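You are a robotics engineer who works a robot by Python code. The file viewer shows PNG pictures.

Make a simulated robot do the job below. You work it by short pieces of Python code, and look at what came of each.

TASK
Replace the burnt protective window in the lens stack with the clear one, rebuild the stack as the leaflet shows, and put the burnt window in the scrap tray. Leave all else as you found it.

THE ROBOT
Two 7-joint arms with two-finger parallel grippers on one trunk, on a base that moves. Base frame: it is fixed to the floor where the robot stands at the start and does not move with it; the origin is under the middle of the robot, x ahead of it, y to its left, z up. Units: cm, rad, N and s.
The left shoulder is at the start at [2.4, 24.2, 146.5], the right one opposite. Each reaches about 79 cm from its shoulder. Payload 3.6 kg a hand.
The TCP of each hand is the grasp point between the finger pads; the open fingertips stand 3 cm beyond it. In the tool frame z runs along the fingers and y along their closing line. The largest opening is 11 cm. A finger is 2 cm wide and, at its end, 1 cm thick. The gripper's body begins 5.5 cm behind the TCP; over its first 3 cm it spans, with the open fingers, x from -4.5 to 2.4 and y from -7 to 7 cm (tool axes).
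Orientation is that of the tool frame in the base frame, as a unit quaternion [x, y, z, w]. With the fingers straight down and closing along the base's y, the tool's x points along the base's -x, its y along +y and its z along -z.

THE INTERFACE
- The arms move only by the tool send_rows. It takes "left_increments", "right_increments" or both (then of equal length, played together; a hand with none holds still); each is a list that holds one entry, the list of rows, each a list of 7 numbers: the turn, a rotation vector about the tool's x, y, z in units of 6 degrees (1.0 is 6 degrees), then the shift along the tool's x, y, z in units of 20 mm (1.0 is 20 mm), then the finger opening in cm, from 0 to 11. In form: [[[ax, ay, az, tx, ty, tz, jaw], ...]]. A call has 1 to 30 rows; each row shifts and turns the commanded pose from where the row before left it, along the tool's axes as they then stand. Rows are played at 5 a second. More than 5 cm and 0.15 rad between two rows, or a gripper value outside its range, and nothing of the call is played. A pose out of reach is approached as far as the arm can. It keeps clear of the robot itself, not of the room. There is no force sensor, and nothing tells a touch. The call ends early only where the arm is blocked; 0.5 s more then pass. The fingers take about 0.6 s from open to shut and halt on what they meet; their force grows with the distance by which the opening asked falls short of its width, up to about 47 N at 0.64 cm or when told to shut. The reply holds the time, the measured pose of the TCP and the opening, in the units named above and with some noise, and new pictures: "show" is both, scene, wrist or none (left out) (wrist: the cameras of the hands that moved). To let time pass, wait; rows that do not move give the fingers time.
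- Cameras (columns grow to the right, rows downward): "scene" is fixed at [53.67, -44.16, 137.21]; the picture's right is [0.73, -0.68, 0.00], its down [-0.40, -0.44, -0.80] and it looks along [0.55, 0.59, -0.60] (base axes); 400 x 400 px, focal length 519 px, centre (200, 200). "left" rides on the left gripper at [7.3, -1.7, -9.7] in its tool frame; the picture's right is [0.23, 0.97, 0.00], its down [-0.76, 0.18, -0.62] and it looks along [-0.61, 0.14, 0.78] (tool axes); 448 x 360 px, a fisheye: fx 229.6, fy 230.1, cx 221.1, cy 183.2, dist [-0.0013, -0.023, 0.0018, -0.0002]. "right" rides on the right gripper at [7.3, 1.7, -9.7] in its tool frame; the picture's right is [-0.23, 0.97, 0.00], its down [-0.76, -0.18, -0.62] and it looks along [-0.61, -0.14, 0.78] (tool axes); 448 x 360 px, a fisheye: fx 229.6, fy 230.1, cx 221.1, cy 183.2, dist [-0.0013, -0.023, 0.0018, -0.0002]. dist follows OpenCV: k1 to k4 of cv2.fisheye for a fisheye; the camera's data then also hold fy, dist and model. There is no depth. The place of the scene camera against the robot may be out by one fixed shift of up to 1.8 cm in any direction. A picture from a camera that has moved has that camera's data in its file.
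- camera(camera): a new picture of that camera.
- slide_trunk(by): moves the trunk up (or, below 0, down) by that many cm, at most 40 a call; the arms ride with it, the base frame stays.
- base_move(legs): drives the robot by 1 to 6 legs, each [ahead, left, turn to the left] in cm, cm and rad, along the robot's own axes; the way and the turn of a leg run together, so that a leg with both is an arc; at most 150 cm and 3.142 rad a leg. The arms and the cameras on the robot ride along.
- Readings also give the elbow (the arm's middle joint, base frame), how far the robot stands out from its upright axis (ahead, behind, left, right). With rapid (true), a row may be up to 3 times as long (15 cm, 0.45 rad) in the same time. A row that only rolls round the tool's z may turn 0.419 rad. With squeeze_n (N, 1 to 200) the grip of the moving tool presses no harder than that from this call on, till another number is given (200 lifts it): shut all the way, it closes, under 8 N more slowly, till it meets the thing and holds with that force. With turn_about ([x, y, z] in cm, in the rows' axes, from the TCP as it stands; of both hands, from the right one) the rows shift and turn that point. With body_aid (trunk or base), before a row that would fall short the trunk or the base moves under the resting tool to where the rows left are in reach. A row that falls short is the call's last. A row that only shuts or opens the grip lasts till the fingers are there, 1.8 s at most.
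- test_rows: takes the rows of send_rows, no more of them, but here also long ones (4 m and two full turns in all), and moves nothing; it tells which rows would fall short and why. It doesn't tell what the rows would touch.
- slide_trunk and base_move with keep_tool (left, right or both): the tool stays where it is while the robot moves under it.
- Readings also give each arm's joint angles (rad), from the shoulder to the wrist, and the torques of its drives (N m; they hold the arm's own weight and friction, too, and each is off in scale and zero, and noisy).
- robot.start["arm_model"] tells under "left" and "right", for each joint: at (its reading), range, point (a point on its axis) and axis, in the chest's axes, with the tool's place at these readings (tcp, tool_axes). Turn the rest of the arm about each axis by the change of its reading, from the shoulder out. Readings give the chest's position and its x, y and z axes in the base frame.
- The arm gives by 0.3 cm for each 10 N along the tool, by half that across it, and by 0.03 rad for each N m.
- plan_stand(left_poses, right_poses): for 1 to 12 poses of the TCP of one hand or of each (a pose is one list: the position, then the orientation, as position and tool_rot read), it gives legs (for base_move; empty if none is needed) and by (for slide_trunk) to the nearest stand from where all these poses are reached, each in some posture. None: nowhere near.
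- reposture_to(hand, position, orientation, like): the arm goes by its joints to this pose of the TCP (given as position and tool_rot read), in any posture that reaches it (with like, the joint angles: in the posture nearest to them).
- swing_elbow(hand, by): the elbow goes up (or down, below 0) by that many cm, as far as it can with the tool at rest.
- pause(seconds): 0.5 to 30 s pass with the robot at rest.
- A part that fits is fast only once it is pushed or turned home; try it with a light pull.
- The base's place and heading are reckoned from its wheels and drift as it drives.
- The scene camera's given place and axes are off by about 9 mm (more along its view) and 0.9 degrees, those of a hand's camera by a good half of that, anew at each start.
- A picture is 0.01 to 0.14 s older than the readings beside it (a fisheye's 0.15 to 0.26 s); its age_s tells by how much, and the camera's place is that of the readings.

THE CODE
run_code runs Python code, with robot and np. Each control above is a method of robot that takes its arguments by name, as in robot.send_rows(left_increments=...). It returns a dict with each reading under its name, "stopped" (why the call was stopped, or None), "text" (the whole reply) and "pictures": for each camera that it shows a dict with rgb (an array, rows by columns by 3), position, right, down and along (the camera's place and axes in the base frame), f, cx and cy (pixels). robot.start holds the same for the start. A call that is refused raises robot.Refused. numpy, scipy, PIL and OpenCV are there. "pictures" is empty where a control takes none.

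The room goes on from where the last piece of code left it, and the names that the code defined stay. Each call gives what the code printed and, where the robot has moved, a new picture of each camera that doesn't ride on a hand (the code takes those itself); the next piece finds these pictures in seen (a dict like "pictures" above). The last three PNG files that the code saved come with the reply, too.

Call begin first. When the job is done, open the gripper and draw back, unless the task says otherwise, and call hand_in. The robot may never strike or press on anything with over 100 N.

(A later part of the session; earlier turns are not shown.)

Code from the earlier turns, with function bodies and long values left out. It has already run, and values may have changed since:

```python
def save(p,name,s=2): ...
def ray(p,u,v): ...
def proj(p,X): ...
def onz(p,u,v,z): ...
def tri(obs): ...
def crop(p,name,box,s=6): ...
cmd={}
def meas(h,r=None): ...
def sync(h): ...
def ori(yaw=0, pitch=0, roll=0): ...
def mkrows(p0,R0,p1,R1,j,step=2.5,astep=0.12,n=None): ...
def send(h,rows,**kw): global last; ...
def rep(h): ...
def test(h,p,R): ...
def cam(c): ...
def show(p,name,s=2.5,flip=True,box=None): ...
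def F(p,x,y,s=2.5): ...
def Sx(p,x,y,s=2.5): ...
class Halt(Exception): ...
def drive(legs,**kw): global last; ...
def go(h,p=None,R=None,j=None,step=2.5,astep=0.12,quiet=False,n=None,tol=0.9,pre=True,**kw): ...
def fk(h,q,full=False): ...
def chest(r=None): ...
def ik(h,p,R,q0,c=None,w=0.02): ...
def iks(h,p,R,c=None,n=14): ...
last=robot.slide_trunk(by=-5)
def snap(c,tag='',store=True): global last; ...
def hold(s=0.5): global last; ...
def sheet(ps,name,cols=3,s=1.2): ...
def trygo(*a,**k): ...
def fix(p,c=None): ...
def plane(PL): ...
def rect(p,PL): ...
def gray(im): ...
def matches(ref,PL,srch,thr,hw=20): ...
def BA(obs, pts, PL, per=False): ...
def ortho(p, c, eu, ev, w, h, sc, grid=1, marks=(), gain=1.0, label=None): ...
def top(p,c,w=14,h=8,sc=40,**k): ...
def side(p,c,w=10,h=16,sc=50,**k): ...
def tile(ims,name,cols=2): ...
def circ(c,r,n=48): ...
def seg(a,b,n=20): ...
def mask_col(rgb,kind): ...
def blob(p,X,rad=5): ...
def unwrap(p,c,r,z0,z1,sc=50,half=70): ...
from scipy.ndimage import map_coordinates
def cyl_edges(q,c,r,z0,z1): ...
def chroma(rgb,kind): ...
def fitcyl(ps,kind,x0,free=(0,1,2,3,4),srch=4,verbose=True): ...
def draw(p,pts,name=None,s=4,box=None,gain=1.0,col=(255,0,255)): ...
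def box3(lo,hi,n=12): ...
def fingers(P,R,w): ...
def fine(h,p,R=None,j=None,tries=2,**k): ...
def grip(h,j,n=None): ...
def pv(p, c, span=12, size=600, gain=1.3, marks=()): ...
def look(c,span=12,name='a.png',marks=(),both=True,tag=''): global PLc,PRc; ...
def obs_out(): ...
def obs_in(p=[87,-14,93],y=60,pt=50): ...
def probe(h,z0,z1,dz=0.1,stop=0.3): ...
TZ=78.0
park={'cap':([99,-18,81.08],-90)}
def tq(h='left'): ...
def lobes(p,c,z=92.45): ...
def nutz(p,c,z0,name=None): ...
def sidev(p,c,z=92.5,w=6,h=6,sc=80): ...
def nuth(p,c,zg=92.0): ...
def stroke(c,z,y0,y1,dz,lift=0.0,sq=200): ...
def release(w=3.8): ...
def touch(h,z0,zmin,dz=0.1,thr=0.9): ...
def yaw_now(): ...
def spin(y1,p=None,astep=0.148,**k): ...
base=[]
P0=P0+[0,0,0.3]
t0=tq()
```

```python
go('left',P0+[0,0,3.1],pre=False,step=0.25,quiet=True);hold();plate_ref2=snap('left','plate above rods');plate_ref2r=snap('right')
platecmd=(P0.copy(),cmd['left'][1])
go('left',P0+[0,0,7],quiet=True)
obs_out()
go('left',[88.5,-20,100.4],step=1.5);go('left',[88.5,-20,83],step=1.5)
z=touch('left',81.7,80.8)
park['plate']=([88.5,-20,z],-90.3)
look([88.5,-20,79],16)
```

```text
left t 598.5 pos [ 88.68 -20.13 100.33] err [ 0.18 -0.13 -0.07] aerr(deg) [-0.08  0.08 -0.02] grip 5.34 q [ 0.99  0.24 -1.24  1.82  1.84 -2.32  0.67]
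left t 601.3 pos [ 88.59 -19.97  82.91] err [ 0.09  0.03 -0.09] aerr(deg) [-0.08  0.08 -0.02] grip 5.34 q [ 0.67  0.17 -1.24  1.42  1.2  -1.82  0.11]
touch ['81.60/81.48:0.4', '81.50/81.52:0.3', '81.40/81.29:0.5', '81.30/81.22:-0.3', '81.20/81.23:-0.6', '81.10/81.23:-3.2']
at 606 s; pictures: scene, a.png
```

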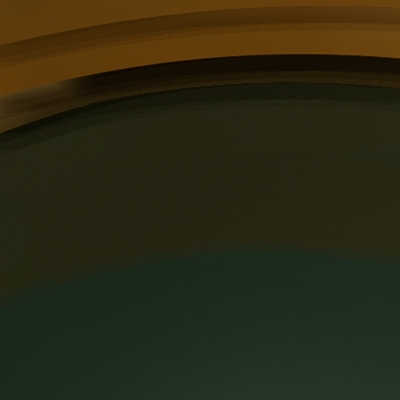

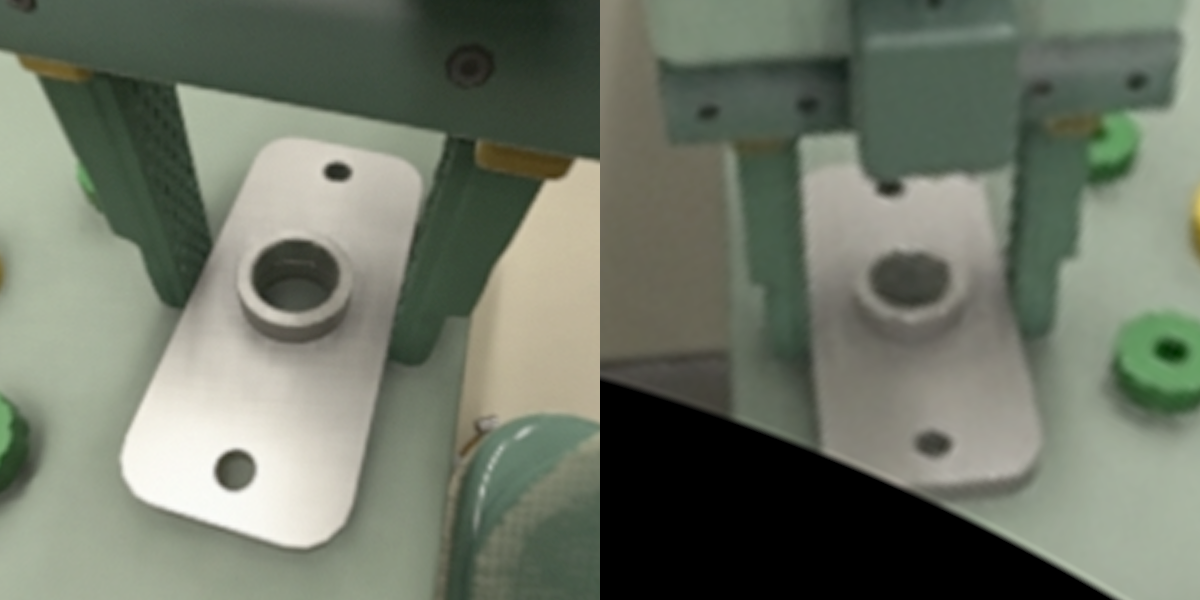

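```python
go('left',[88.5,-20,81.25],quiet=True,pre=False);release(6.4)
go('left',[88.5,-20,86],quiet=True);hold();plate_park=snap('left')
go('left',[88.5,-20,101],quiet=True)
YR=-55;CEN=np.array([94.98,0.21])
go('left',[*CEN,101],ori(YR),j=6.8)
obs_in([85,-12,92],45,50);go('right',[84,-8,89],ori(38,50))
go('left',[*CEN,96]);hold();pb=snap('left','blue top');pr=snap('right')
tile([top(pb,[*CEN,90.1],w=13,h=8,sc=55),top(plate_park,[88.5,-20,78.9],w=14,h=8,sc=50),pv(pr,[*CEN,86],16,700),sidev(pr,CEN,z=86,w=12,h=16,sc=44)],'a.png',2)
```

```text
left t 612.3 pos [ 95.14   0.17 100.96] err [ 0.16 -0.04 -0.04] aerr(deg) [-0.2   0.11  0.13] grip 6.75 q [ 0.89  0.72 -0.96  1.85  1.86 -2.21  0.74]
right t 617.0 pos [83.96 -7.98 89.16] err [-0.04  0.02  0.16] aerr(deg) [-0.01 -0.15 -0.06] grip 11.02 q [ 0.71  0.08 -1.73  1.67  0.18 -1.32  1.65]
left t 617.8 pos [95.02  0.2  95.87] err [ 0.04 -0.01 -0.13] aerr(deg) [-0.2   0.11  0.08] grip 6.75 q [ 0.78  0.68 -0.94  1.78  1.68 -2.1   0.61]
at 618 s; pictures: scene, a.png
```

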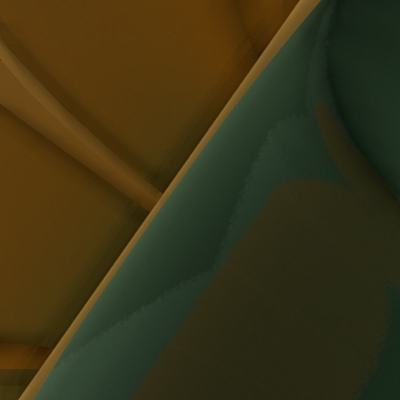

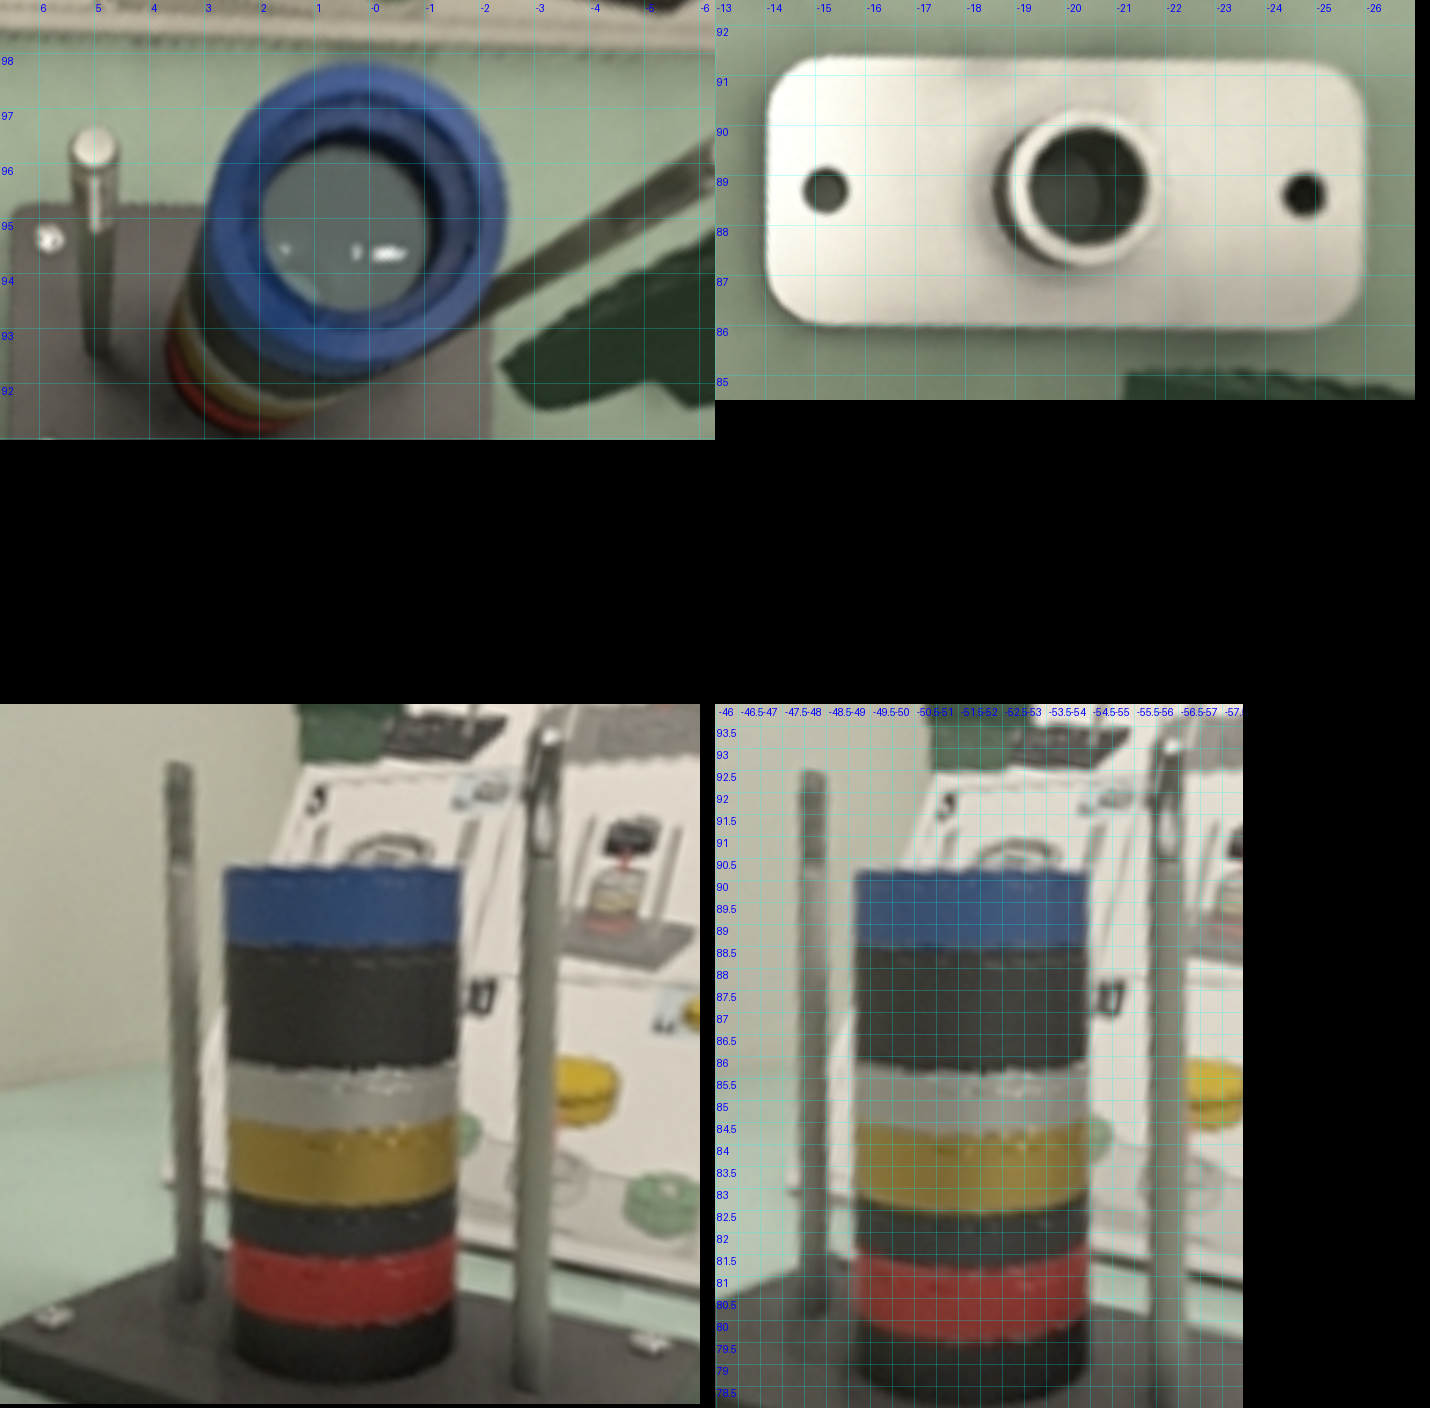

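```python
col_ref=pr
go('left',[*CEN,91.9],step=1)
ims=look([*CEN,89],12)
tile([unwrap(col_ref,CEN,2.7,78.5,91.5,sc=60)],'b.png',1)
q=fix(col_ref);d=q['position'][:2]-CEN;a0=np.arctan2(d[1],d[0]);z=np.arange(79,91,0.02);prof=0
for a in a0+np.radians(np.linspace(-40,10,11)):
    w=proj(q,np.c_[CEN[0]+2.7*np.cos(a)+0*z,CEN[1]+2.7*np.sin(a)+0*z,z]);prof=prof+np.stack([map_coordinates(col_ref['rgb'][...,c].astype(float),[w[:,1],w[:,0]],order=3) for c in range(3)],1)
g=np.linalg.norm(np.gradient(prof,axis=0),axis=1)
from scipy.signal import find_peaks
k,_=find_peaks(g,height=g.max()*0.12,distance=30);print(z[k],g[k])
```

```text
left t 619.6 pos [95.17  0.04 91.79] err [ 0.19 -0.17 -0.11] aerr(deg) [-0.2   0.11  0.08] grip 6.75 q [ 0.71  0.64 -0.94  1.69  1.54 -1.99  0.49]
[79.22 80.6  82.02 83.2  84.82 86.04 88.58 90.18] [ 31.95  55.39  64.68  98.68  64.05 147.51  50.72 234.67]
at 620 s; pictures: scene, a.png, b.png
```

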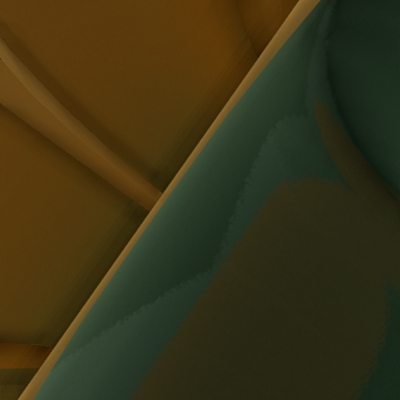

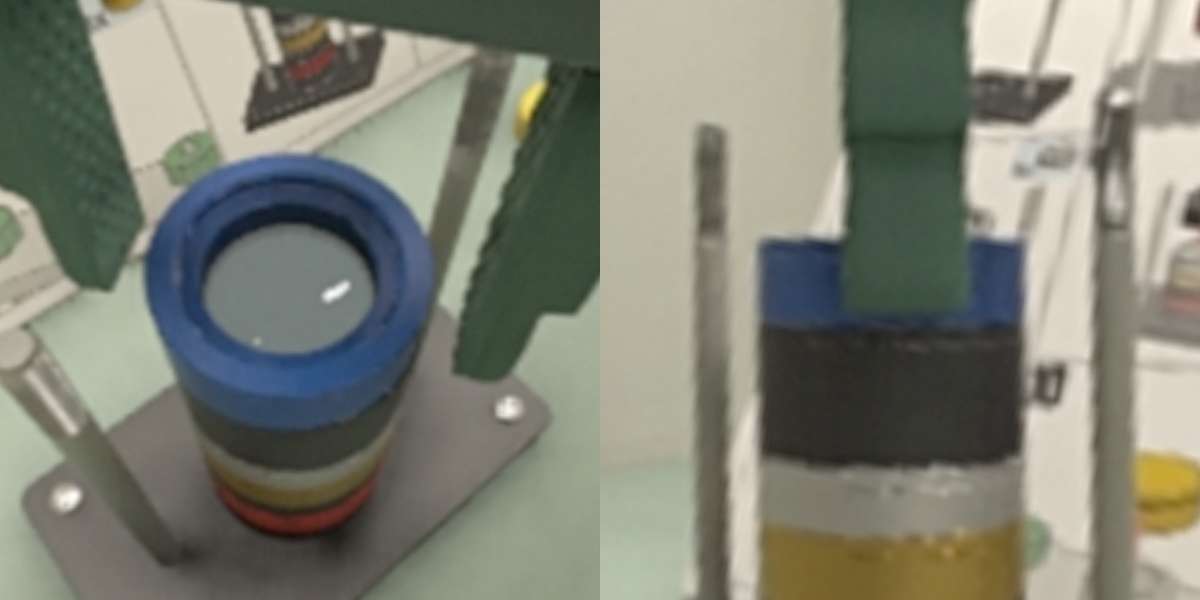

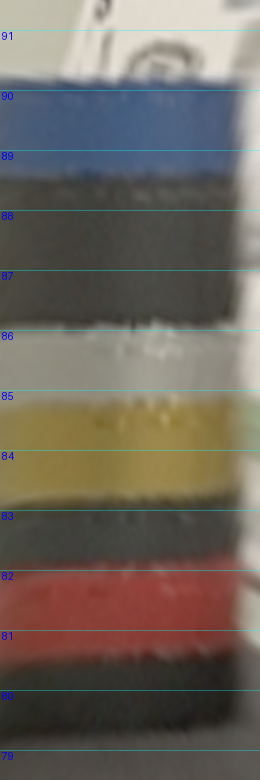

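```python
ZB={'red':80.55,'thin':82.05,'gold':83.15,'silver':84.75,'tall':85.95,'blue':88.55};HT={'red':1.5,'thin':1.1,'gold':1.6,'silver':1.2,'tall':2.6,'blue':1.6}
ref={}
def lift_ring(name,zg):
    go('left',[*CEN,zg],step=1,quiet=True,pre=False);hold();r={'open':snap('left'),'zg':zg}
    grip('left',0,20);hold();r['seated']=snap('left');r['seated_r']=snap('right');t0=tq()
    for dz in (0.2,0.5,1.0):
        go('left',[*CEN,zg+dz],step=0.2,quiet=True,pre=False);d=tq()-t0
        print(dz,meas('left')[0],d)
        if d[0]>4: raise Halt()
    hold();r['hover']=snap('left');r['hover_r']=snap('right');ref[name]=r
    return [pv(r['hover'],[*CEN,zg-2.5],10),pv(r['hover_r'],[*CEN,zg-2.5],10)]
ims=lift_ring('blue',91.9)
go('left',[*CEN,99],step=1.2,quiet=True);hold();pr=snap('right');pl=snap('left')
tile(ims+[pv(pl,[*CEN,93],12),pv(pr,[*CEN,94],10,gain=1.8)],'a.png',2)
```

```text
left t 622.2 pos [95.18  0.06 91.79] err [ 0.2  -0.15 -0.11] aerr(deg) [-0.25  0.26  0.08] grip 5.34 q [ 0.71  0.64 -0.94  1.69  1.54 -1.99  0.49]
0.2 [95.18  0.17 92.04] [ 0.24  0.39  0.3  -0.29  0.04 -0.03  0.06]
0.5 [95.11  0.21 92.36] [ 0.11  0.1  -0.18 -0.14  0.02 -0.08 -0.03]
1.0 [95.04  0.15 92.93] [ 0.26  0.67  0.36 -0.2   0.11 -0.08  0.03]
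at 628 s; pictures: scene, a.png
```

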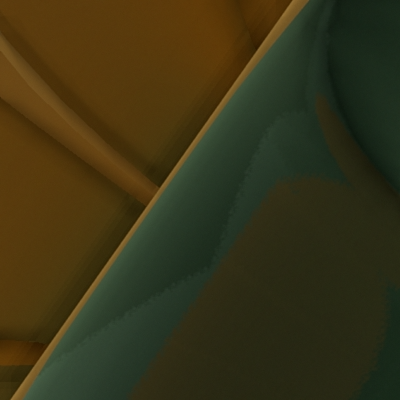

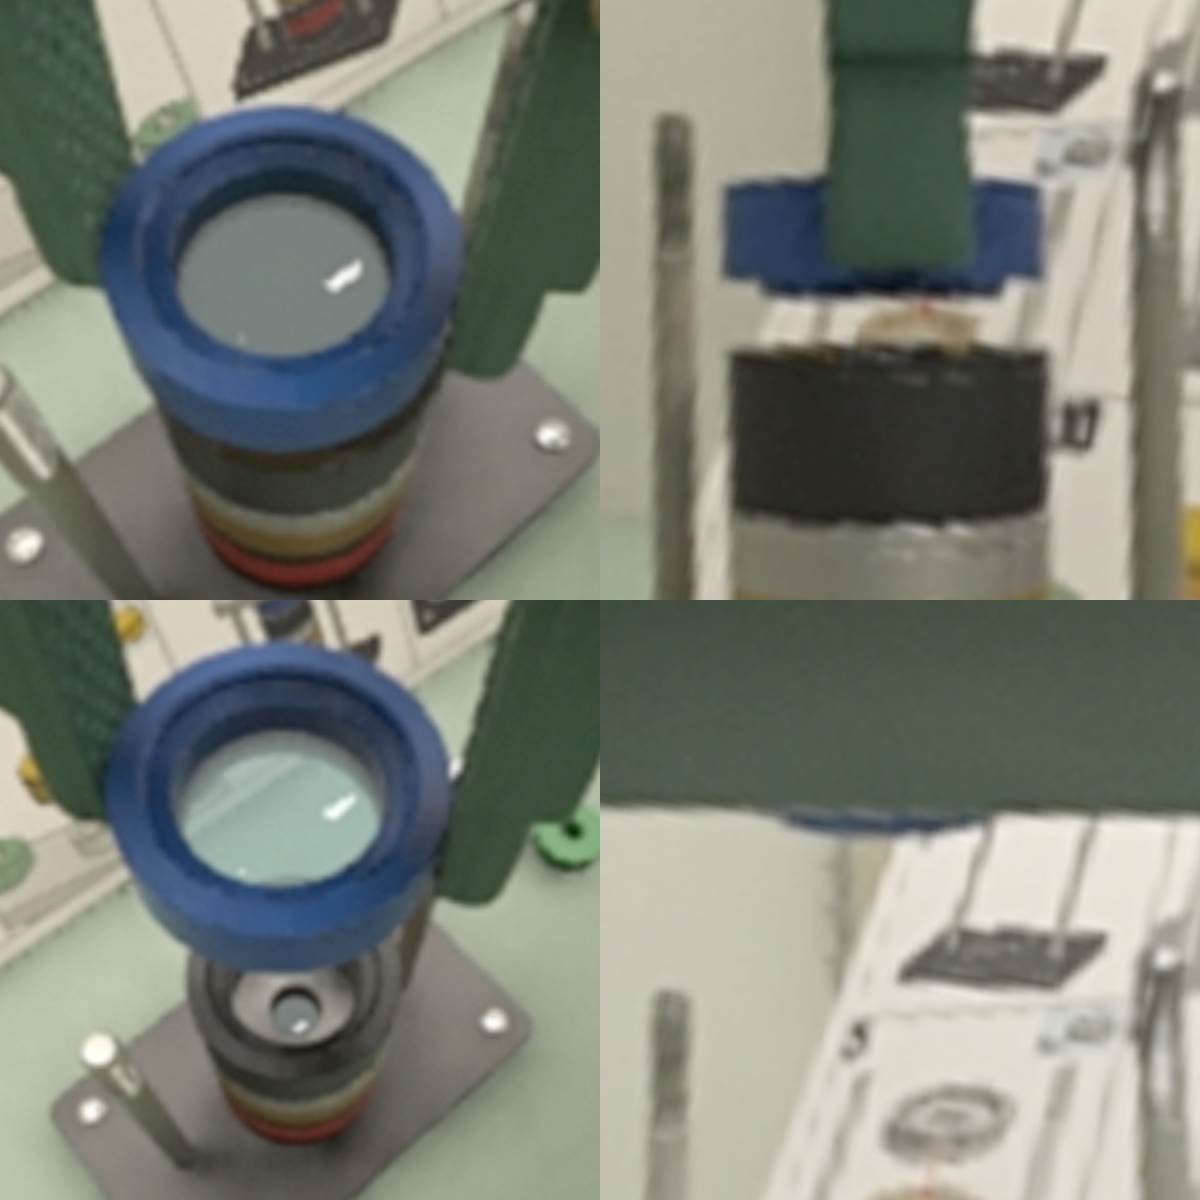

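```python
SPOT={'blue':(97.5,26.5),'tall':(89,26.5),'silver':(98,19.5),'gold':(89,19.5),'thin':(98,12.8),'red':(89,12.8)}
def park_ring(name):
    zg=ref[name]['zg'];s=SPOT[name];zexp=TZ+0.3+(zg-ZB[name])
    go('left',[*CEN,99],step=1.2,quiet=True);go('left',[*s,99],step=2,quiet=True);go('left',[*s,zexp+1.5],step=1.5,quiet=True)
    print('elbow',last['left_elbow'],last['stands out'])
    z=touch('left',zexp+0.4,zexp-0.6)
    assert z is not None
    go('left',[*s,z+0.08],quiet=True,pre=False);hold();ref[name]['down']=snap('left');release(6.6)
    park[name]=([*s,z+0.1],YR);hold();ref[name]['released']=snap('left')
    go('left',[*s,z+4],quiet=True,step=1.5);hold();p=snap('left');ref[name]['parked']=p
    go('left',[*s,99],quiet=True)
    return pv(p,[*s,79],12)
im=park_ring('blue')
go('left',[*CEN,99],j=6.8,quiet=True);go('left',[*CEN,94],quiet=True);hold();pt=snap('left')
ims=lift_ring('tall',89.6)
tile([im,pv(pt,[*CEN,88.5],10)]+ims,'a.png',2)
```

```text
elbow [70.81, 22.49, 112.11] [51.6, 31.6, 55.6, 30.5]
touch ['81.95/81.81:-0.0', '81.85/81.76:0.1', '81.75/81.70:-0.3', '81.65/81.55:0.1', '81.55/81.52:-0.4', '81.45/81.52:-1.1']
left t 650.7 pos [95.07  0.15 89.68] err [ 0.09 -0.06  0.08] aerr(deg) [0.   0.   0.08] grip 5.33 q [ 0.67  0.61 -0.92  1.64  1.46 -1.93  0.43]
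0.2 [95.15  0.24 89.69] [ 0.77  0.09  0.38  0.17  0.18 -0.08  0.02]
0.5 [95.12  0.15 90.01] [ 1.2  -0.58  0.37  0.41  0.09 -0.01  0.05]
1.0 [95.21  0.01 90.55] [ 1.34  0.03  0.18  0.33  0.12 -0.04  0.  ]
at 654 s; pictures: scene, a.png
```

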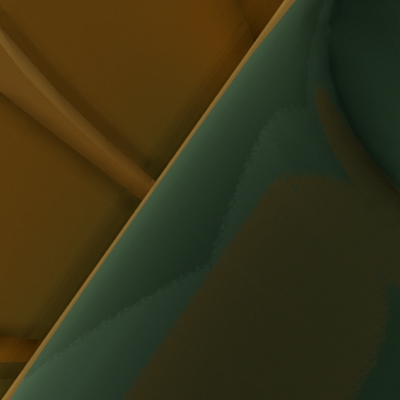

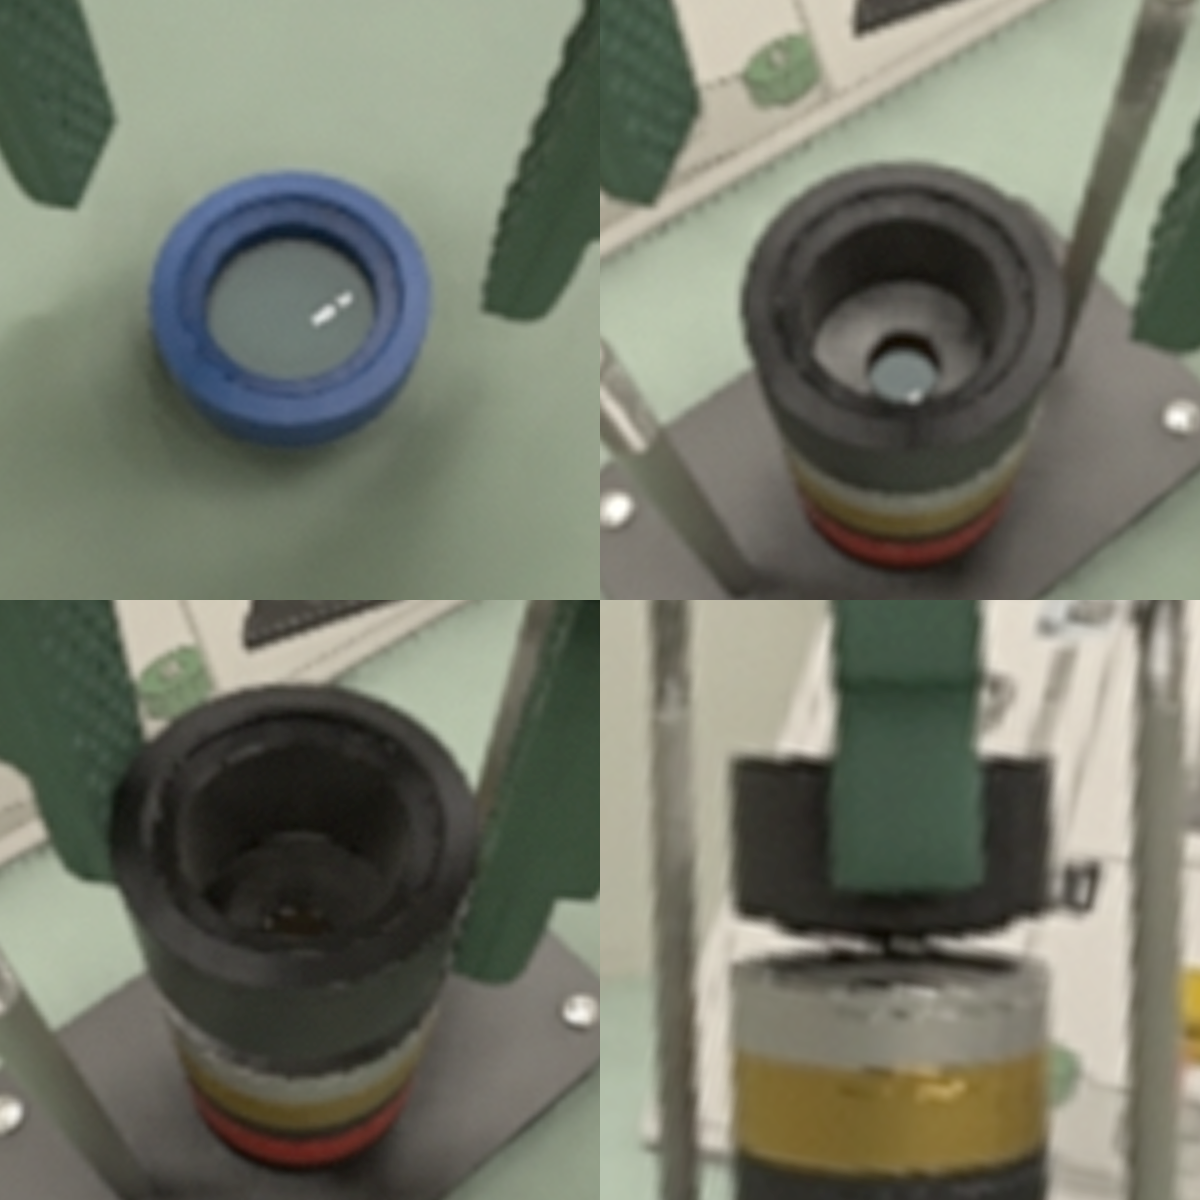

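```python
im=park_ring('tall')
go('right',[84,-8,85.5],ori(38,50))
go('left',[*CEN,99],j=6.8,quiet=True);go('left',[*CEN,92],quiet=True);hold();pt=snap('left')
ims=lift_ring('silver',88.1)
tile([im,pv(pt,[*CEN,86],10)]+ims,'a.png',2)
```

```text
elbow [62.64, 27.9, 114.3] [43.2, 31.6, 56.9, 30.5]
touch ['82.25/82.20:-0.2', '82.15/82.18:-0.8', '82.05/81.95:-0.0', '81.95/81.91:-0.7', '81.85/81.91:-0.4', '81.75/81.91:-1.0']
right t 671.7 pos [83.96 -7.97 85.67] err [-0.04  0.03  0.17] aerr(deg) [ 0.03 -0.08  0.14] grip 11.02 q [ 0.68  0.06 -1.76  1.55  0.08 -1.21  1.67]
left t 679.0 pos [95.15  0.08 88.06] err [ 0.17 -0.13 -0.04] aerr(deg) [-0.1   0.05 -0.03] grip 5.33 q [ 0.63  0.58 -0.89  1.6   1.41 -1.92  0.39]
0.2 [95.03  0.17 88.34] [ 0.49 -0.32 -0.3   0.42  0.12 -0.13  0.01]
0.5 [95.2   0.02 88.56] [ 0.18  0.2   0.37 -0.58  0.09 -0.12  0.  ]
1.0 [95.1  -0.09 89.13] [ 0.45  0.4   0.11 -0.07  0.05 -0.18  0.03]
at 682 s; pictures: scene, a.png
```

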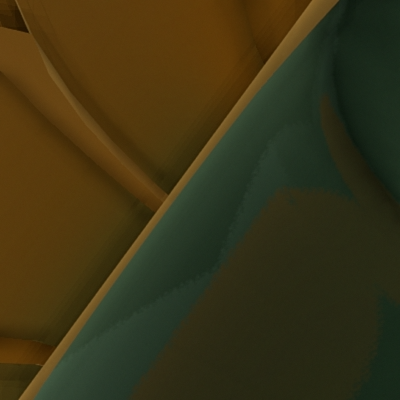

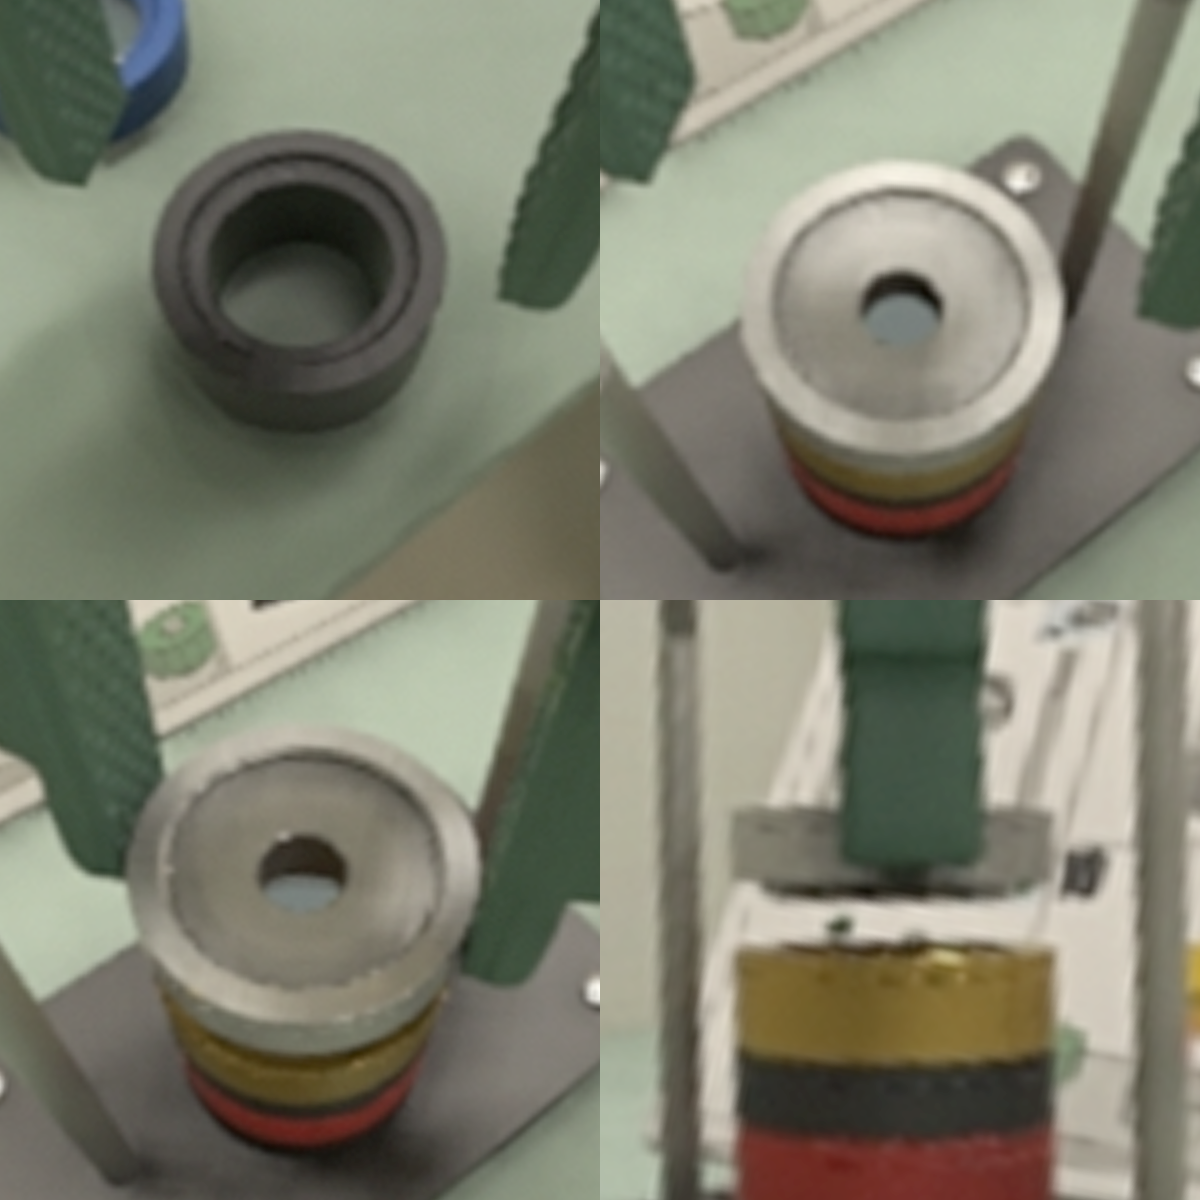

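```python
im=park_ring('silver')
def descend(zg,z0=88.6,xy=None):
    xy=CEN if xy is None else xy
    go('left',[*xy,z0],quiet=True,step=1.5);t0=tq()
    for z in np.arange(z0-0.4,zg,-0.5):
        go('left',[*xy,z],quiet=True,pre=False,step=0.3);d=tq()-t0
        if abs(d[0])>2.5 or abs(d[1])>2.5: print('contact?',z,d);raise Halt()
    print('descent ok',tq()-t0)
go('left',[*CEN,99],j=6.8,quiet=True);go('left',[*CEN,91],quiet=True);hold();pt=snap('left')
descend(86.5)
ims=lift_ring('gold',86.5)
tile([im,pv(pt,[*CEN,85],10)]+ims,'a.png',2)
```

```text
elbow [70.14, 21.38, 110.53] [52.1, 31.6, 50.7, 30.2]
touch ['81.95/81.95:-0.2', '81.85/81.85:0.4', '81.75/81.70:0.5', '81.65/81.60:0.2', '81.55/81.61:-0.2', '81.45/81.51:-1.0']
descent ok [-0.17 -0.1  -0.28  0.73  0.03 -0.04 -0.1 ]
left t 709.9 pos [95.18 -0.01 86.61] err [ 0.2  -0.22  0.11] aerr(deg) [0.   0.   0.08] grip 5.33 q [ 0.6   0.56 -0.87  1.56  1.35 -1.88  0.34]
0.2 [95.11  0.05 86.84] [ 0.41  0.15  0.37 -0.03  0.11 -0.02  0.04]
0.5 [94.96  0.11 86.98] [ 0.07 -0.42 -0.13  0.23  0.02 -0.07  0.05]
1.0 [95.13  0.1  87.58] [ 0.56  0.1   0.07  0.23  0.12 -0.08  0.07]
at 713 s; pictures: scene, a.png
```

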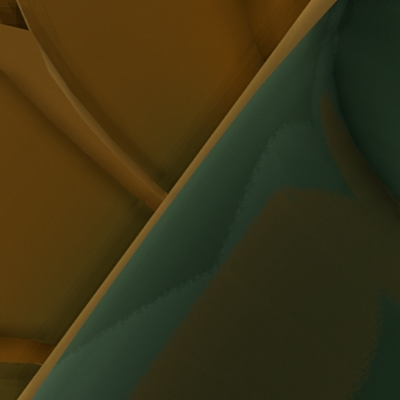

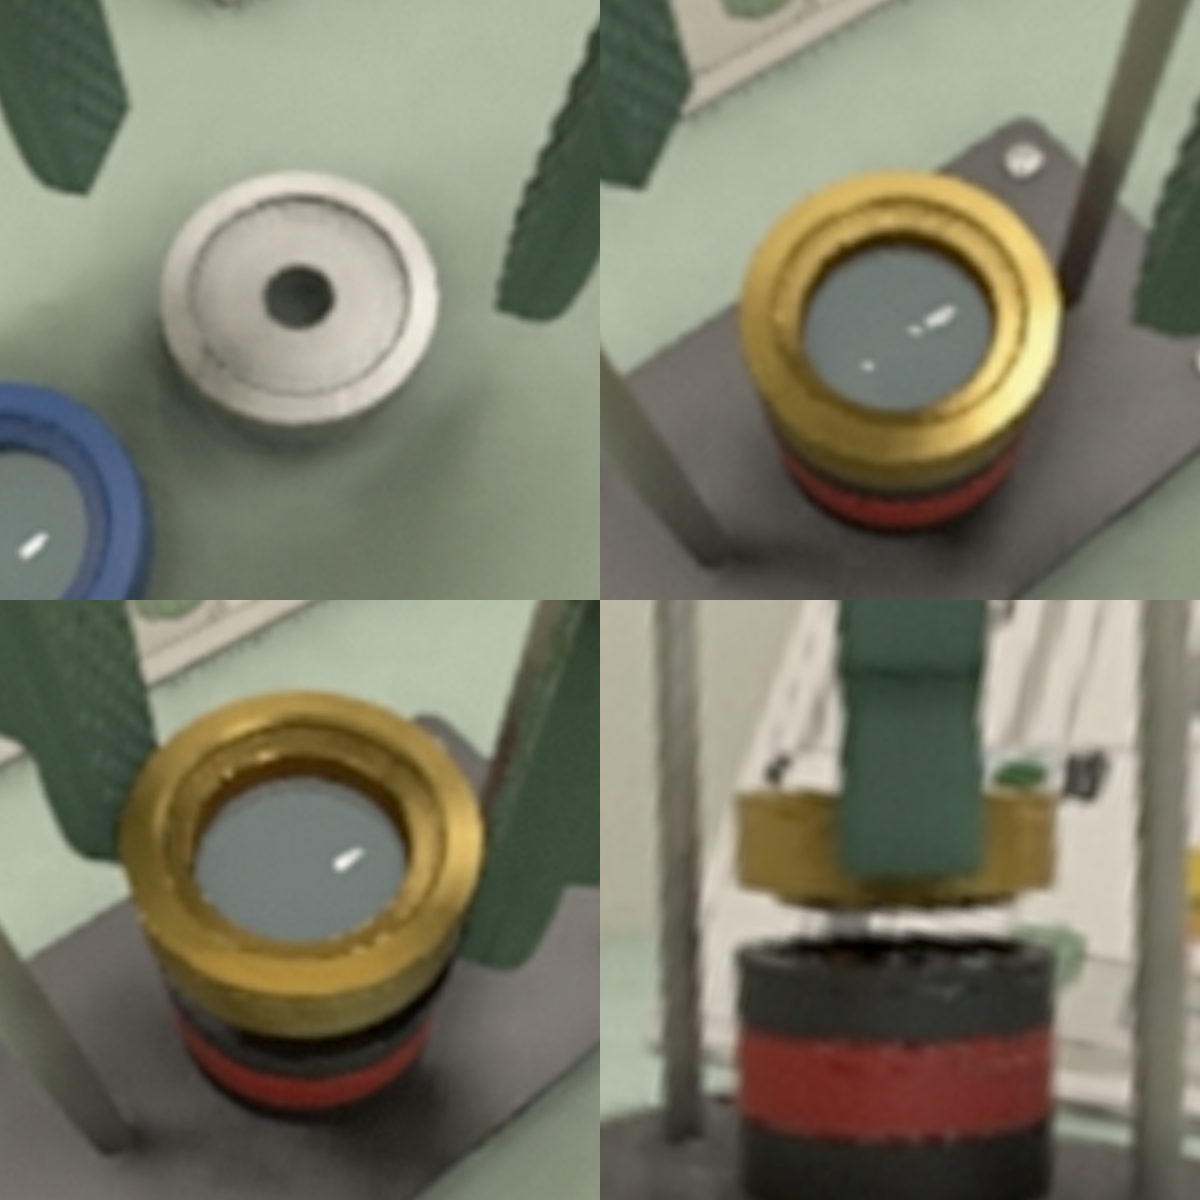

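```python
im=park_ring('gold')
go('left',[*CEN,99],j=6.8,quiet=True);go('left',[*CEN,90],quiet=True);hold();pt=snap('left')
descend(85.35)
ims=lift_ring('thin',85.35)
tile([im,pv(pt,[*CEN,83],10)]+ims,'a.png',2)
```

```text
elbow [62.37, 26.27, 111.79] [43.1, 31.6, 55.3, 30.2]
touch ['81.95/82.05:0.1', '81.85/81.83:0.3', '81.75/81.89:-0.2', '81.65/81.64:0.2', '81.55/81.64:-0.5', '81.45/81.64:-0.9', '81.35/81.64:-1.0']
descent ok [-0.39 -0.89 -0.07 -0.22  0.02 -0.02  0.01]
left t 743.4 pos [95.09  0.08 85.42] err [ 0.11 -0.13  0.07] aerr(deg) [0.   0.   0.23] grip 5.29 q [ 0.58  0.53 -0.85  1.53  1.32 -1.86  0.3 ]
0.2 [95.09  0.24 85.6 ] [ 0.28  0.38  0.4   0.5  -0.06 -0.05 -0.08]
0.5 [95.11  0.04 85.9 ] [ 0.89  0.08  0.27  0.13 -0.02 -0.17 -0.06]
1.0 [95.03  0.15 86.35] [ 1.07  0.4   0.38 -0.05 -0.06 -0.15 -0.03]
at 746 s; pictures: scene, a.png
```

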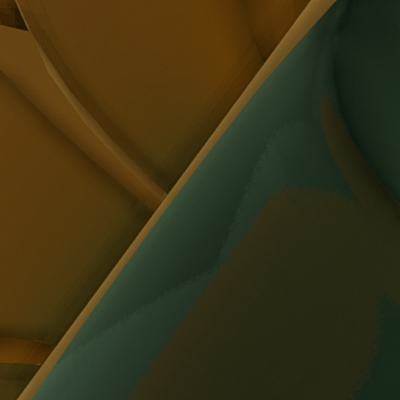

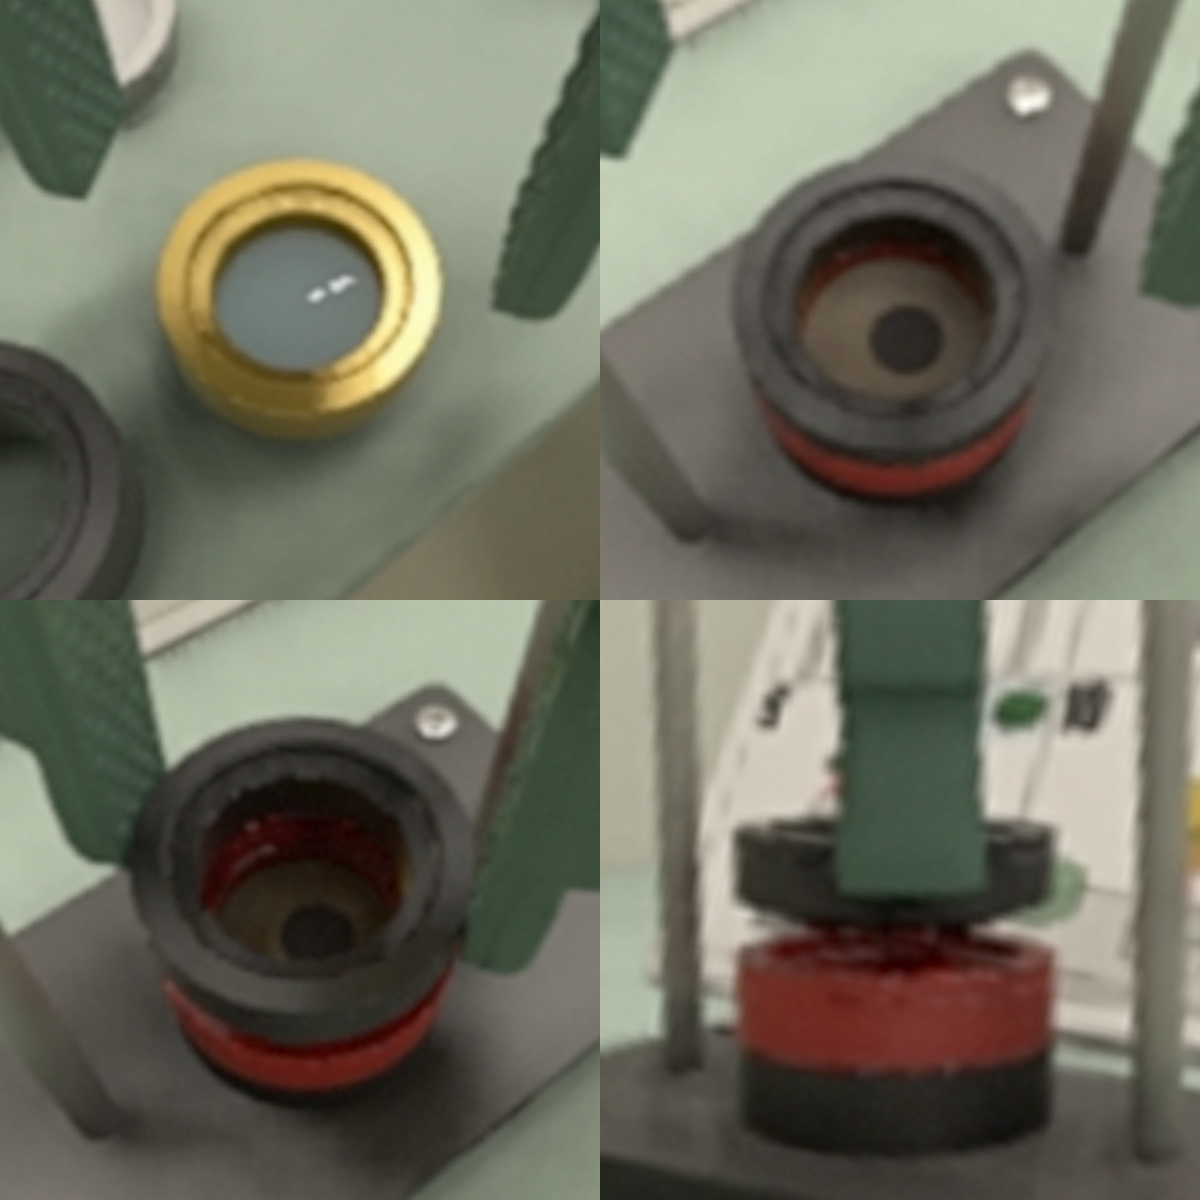

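```python
im=park_ring('thin')
go('left',[*CEN,99],j=6.8,quiet=True);go('left',[*CEN,89],quiet=True);hold();pt=snap('left')
descend(83.9)
ims=lift_ring('red',83.9)
tile([im,pv(pt,[*CEN,82],10)]+ims,'a.png',2)
```

```text
elbow [70.44, 18.75, 109.13] [52.2, 31.6, 48.3, 30.2]
touch ['81.90/81.80:0.1', '81.80/81.87:-0.0', '81.70/81.86:-1.0']
descent ok [-0.13 -0.33 -0.73  0.23 -0.01 -0.01  0.07]
left t 774.2 pos [95.09  0.18 83.9 ] err [ 0.11 -0.03  0.  ] aerr(deg) [-0.05  0.15  0.23] grip 5.34 q [ 0.55  0.51 -0.83  1.48  1.27 -1.81  0.26]
0.2 [94.98  0.2  83.99] [ 0.85 -0.08  0.34 -0.02 -0.05 -0.06  0.04]
0.5 [95.2   0.04 84.42] [ 0.96  0.08 -0.29  0.13 -0.09 -0.03  0.09]
1.0 [95.14  0.19 85.08] [ 0.96  0.1   0.28  0.25 -0.04  0.03  0.08]
at 777 s; pictures: scene, a.png
```

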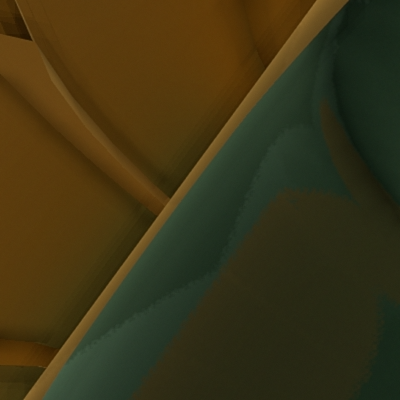

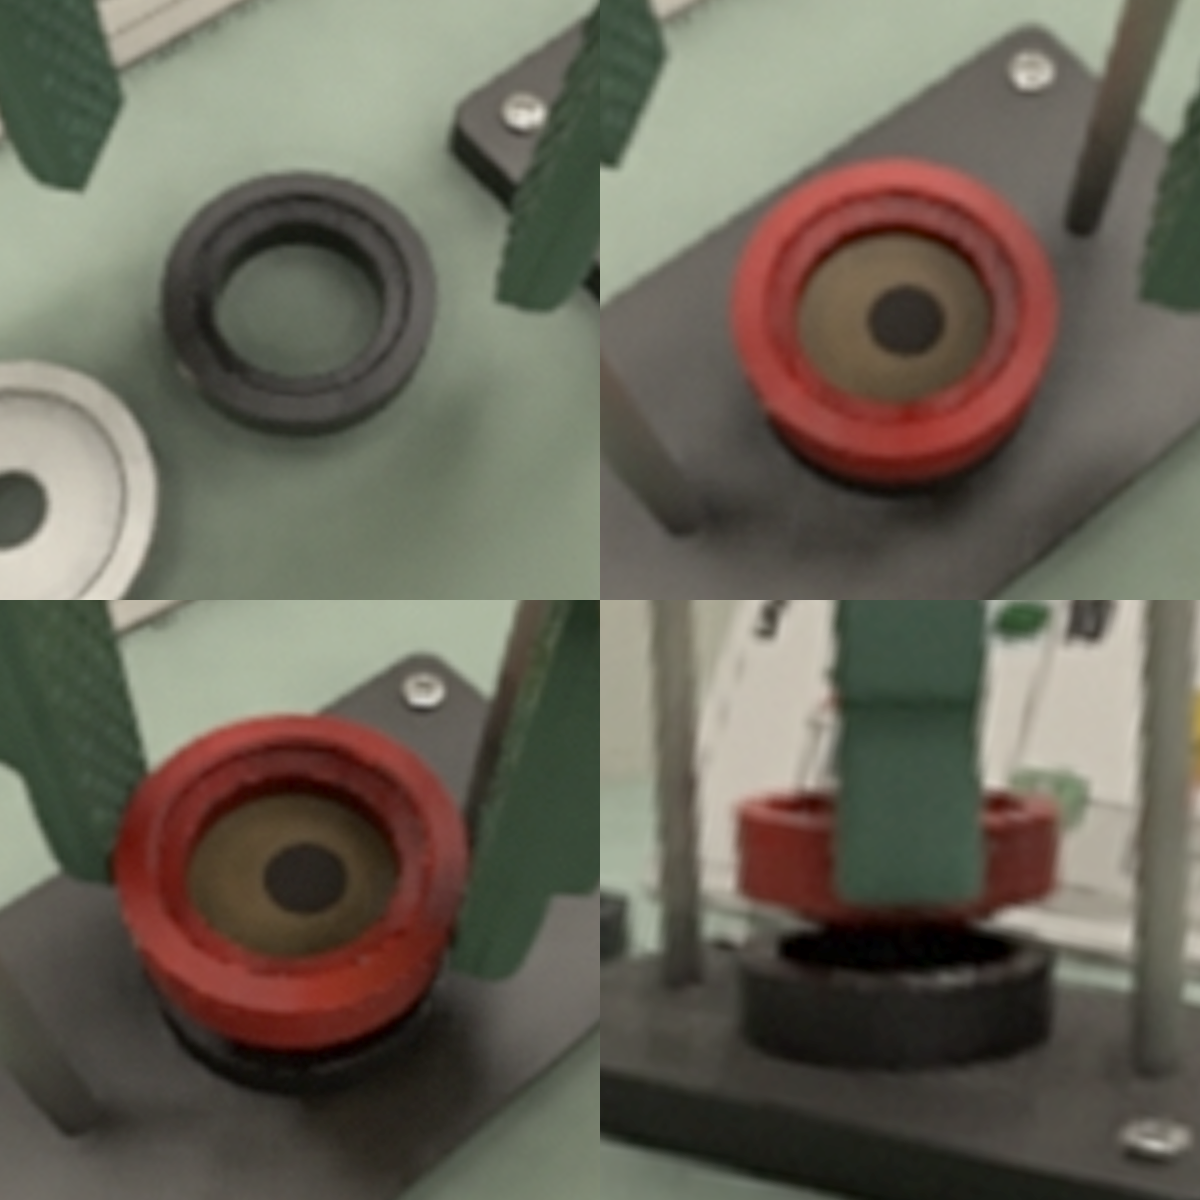

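```python
im=park_ring('red')
go('left',[*CEN,99],j=6.8,quiet=True);go('left',[*CEN,89],quiet=True);hold();pseat=snap('left');pseat_r=snap('right')
go('left',[*CEN,108],quiet=True)
go('right',[84,-10,96],ori(40,48),quiet=True);go('right',[88,-22,100],ori(50,45),quiet=True);go('right',[96,-42,102],ori(50,35),quiet=True)
go('right',[98,-56,104],ori(60,25))
tile([im,pv(pseat,[*CEN,80.5],10),pv(pseat_r,[*CEN,81],10),top(pseat,[*CEN,80.55],w=8,h=8,sc=75,gain=1.6)],'a.png',2)
print(last['text'])
```

```text
elbow [63.05, 23.27, 109.3] [43.2, 31.6, 53.1, 30.2]
touch ['81.95/81.97:-0.2', '81.85/81.83:-0.0', '81.75/81.57:-0.4', '81.65/81.57:-0.7', '81.55/81.57:-1.5']
right t 805.9 pos [ 98.03 -55.97 104.05] err [0.03 0.03 0.05] aerr(deg) [ 0.45 -0.24  0.28] grip 11.02 q [ 1.48  1.24 -1.7   1.75  2.04 -1.1  -0.35]
time_s: 805.9
left_position: [95.04, 0.11, 108.08]
left_tool_rot: [0.461, 0.887, -0.001, -0.001]
left_grip_width: 6.82
left_joint angles: [1.031, 0.735, -0.93, 1.915, 2.155, -2.435, 0.958]
left_joint torques: [13.06, 2.68, 6.06, 1.74, 0.0, 0.01, -0.06]
left_elbow: [77.38, 21.68, 118.49]
right_position: [98.03, -55.97, 104.05]
right_tool_rot: [-0.49, 0.844, 0.111, 0.191]
right_grip_width: 11.02
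right_joint angles: [1.475, 1.243, -1.7, 1.752, 2.037, -1.096, -0.349]
right_joint torques: [10.7, 1.08, 6.55, 1.62, 0.03, 0.4, 0.1]
right_elbow: [68.72, -74.62, 128.9]
right joints allow a turn about the tool's z of: [3.491, -2.618]
trunk travel left (down, up): [-42.6, 33.7]
robot x, y, heading: [51.7, -21.98, 0.0]
stands out: [53.0, 31.6, 51.0, 59.3]
chest position: [54.0, -21.75, 131.38]
chest axes: [[0.9983, -0.0004, -0.0584], [0.0004, 1.0, -0.0001], [0.0584, 0.0001, 0.9983]]
at 806 s; pictures: scene, a.png
```

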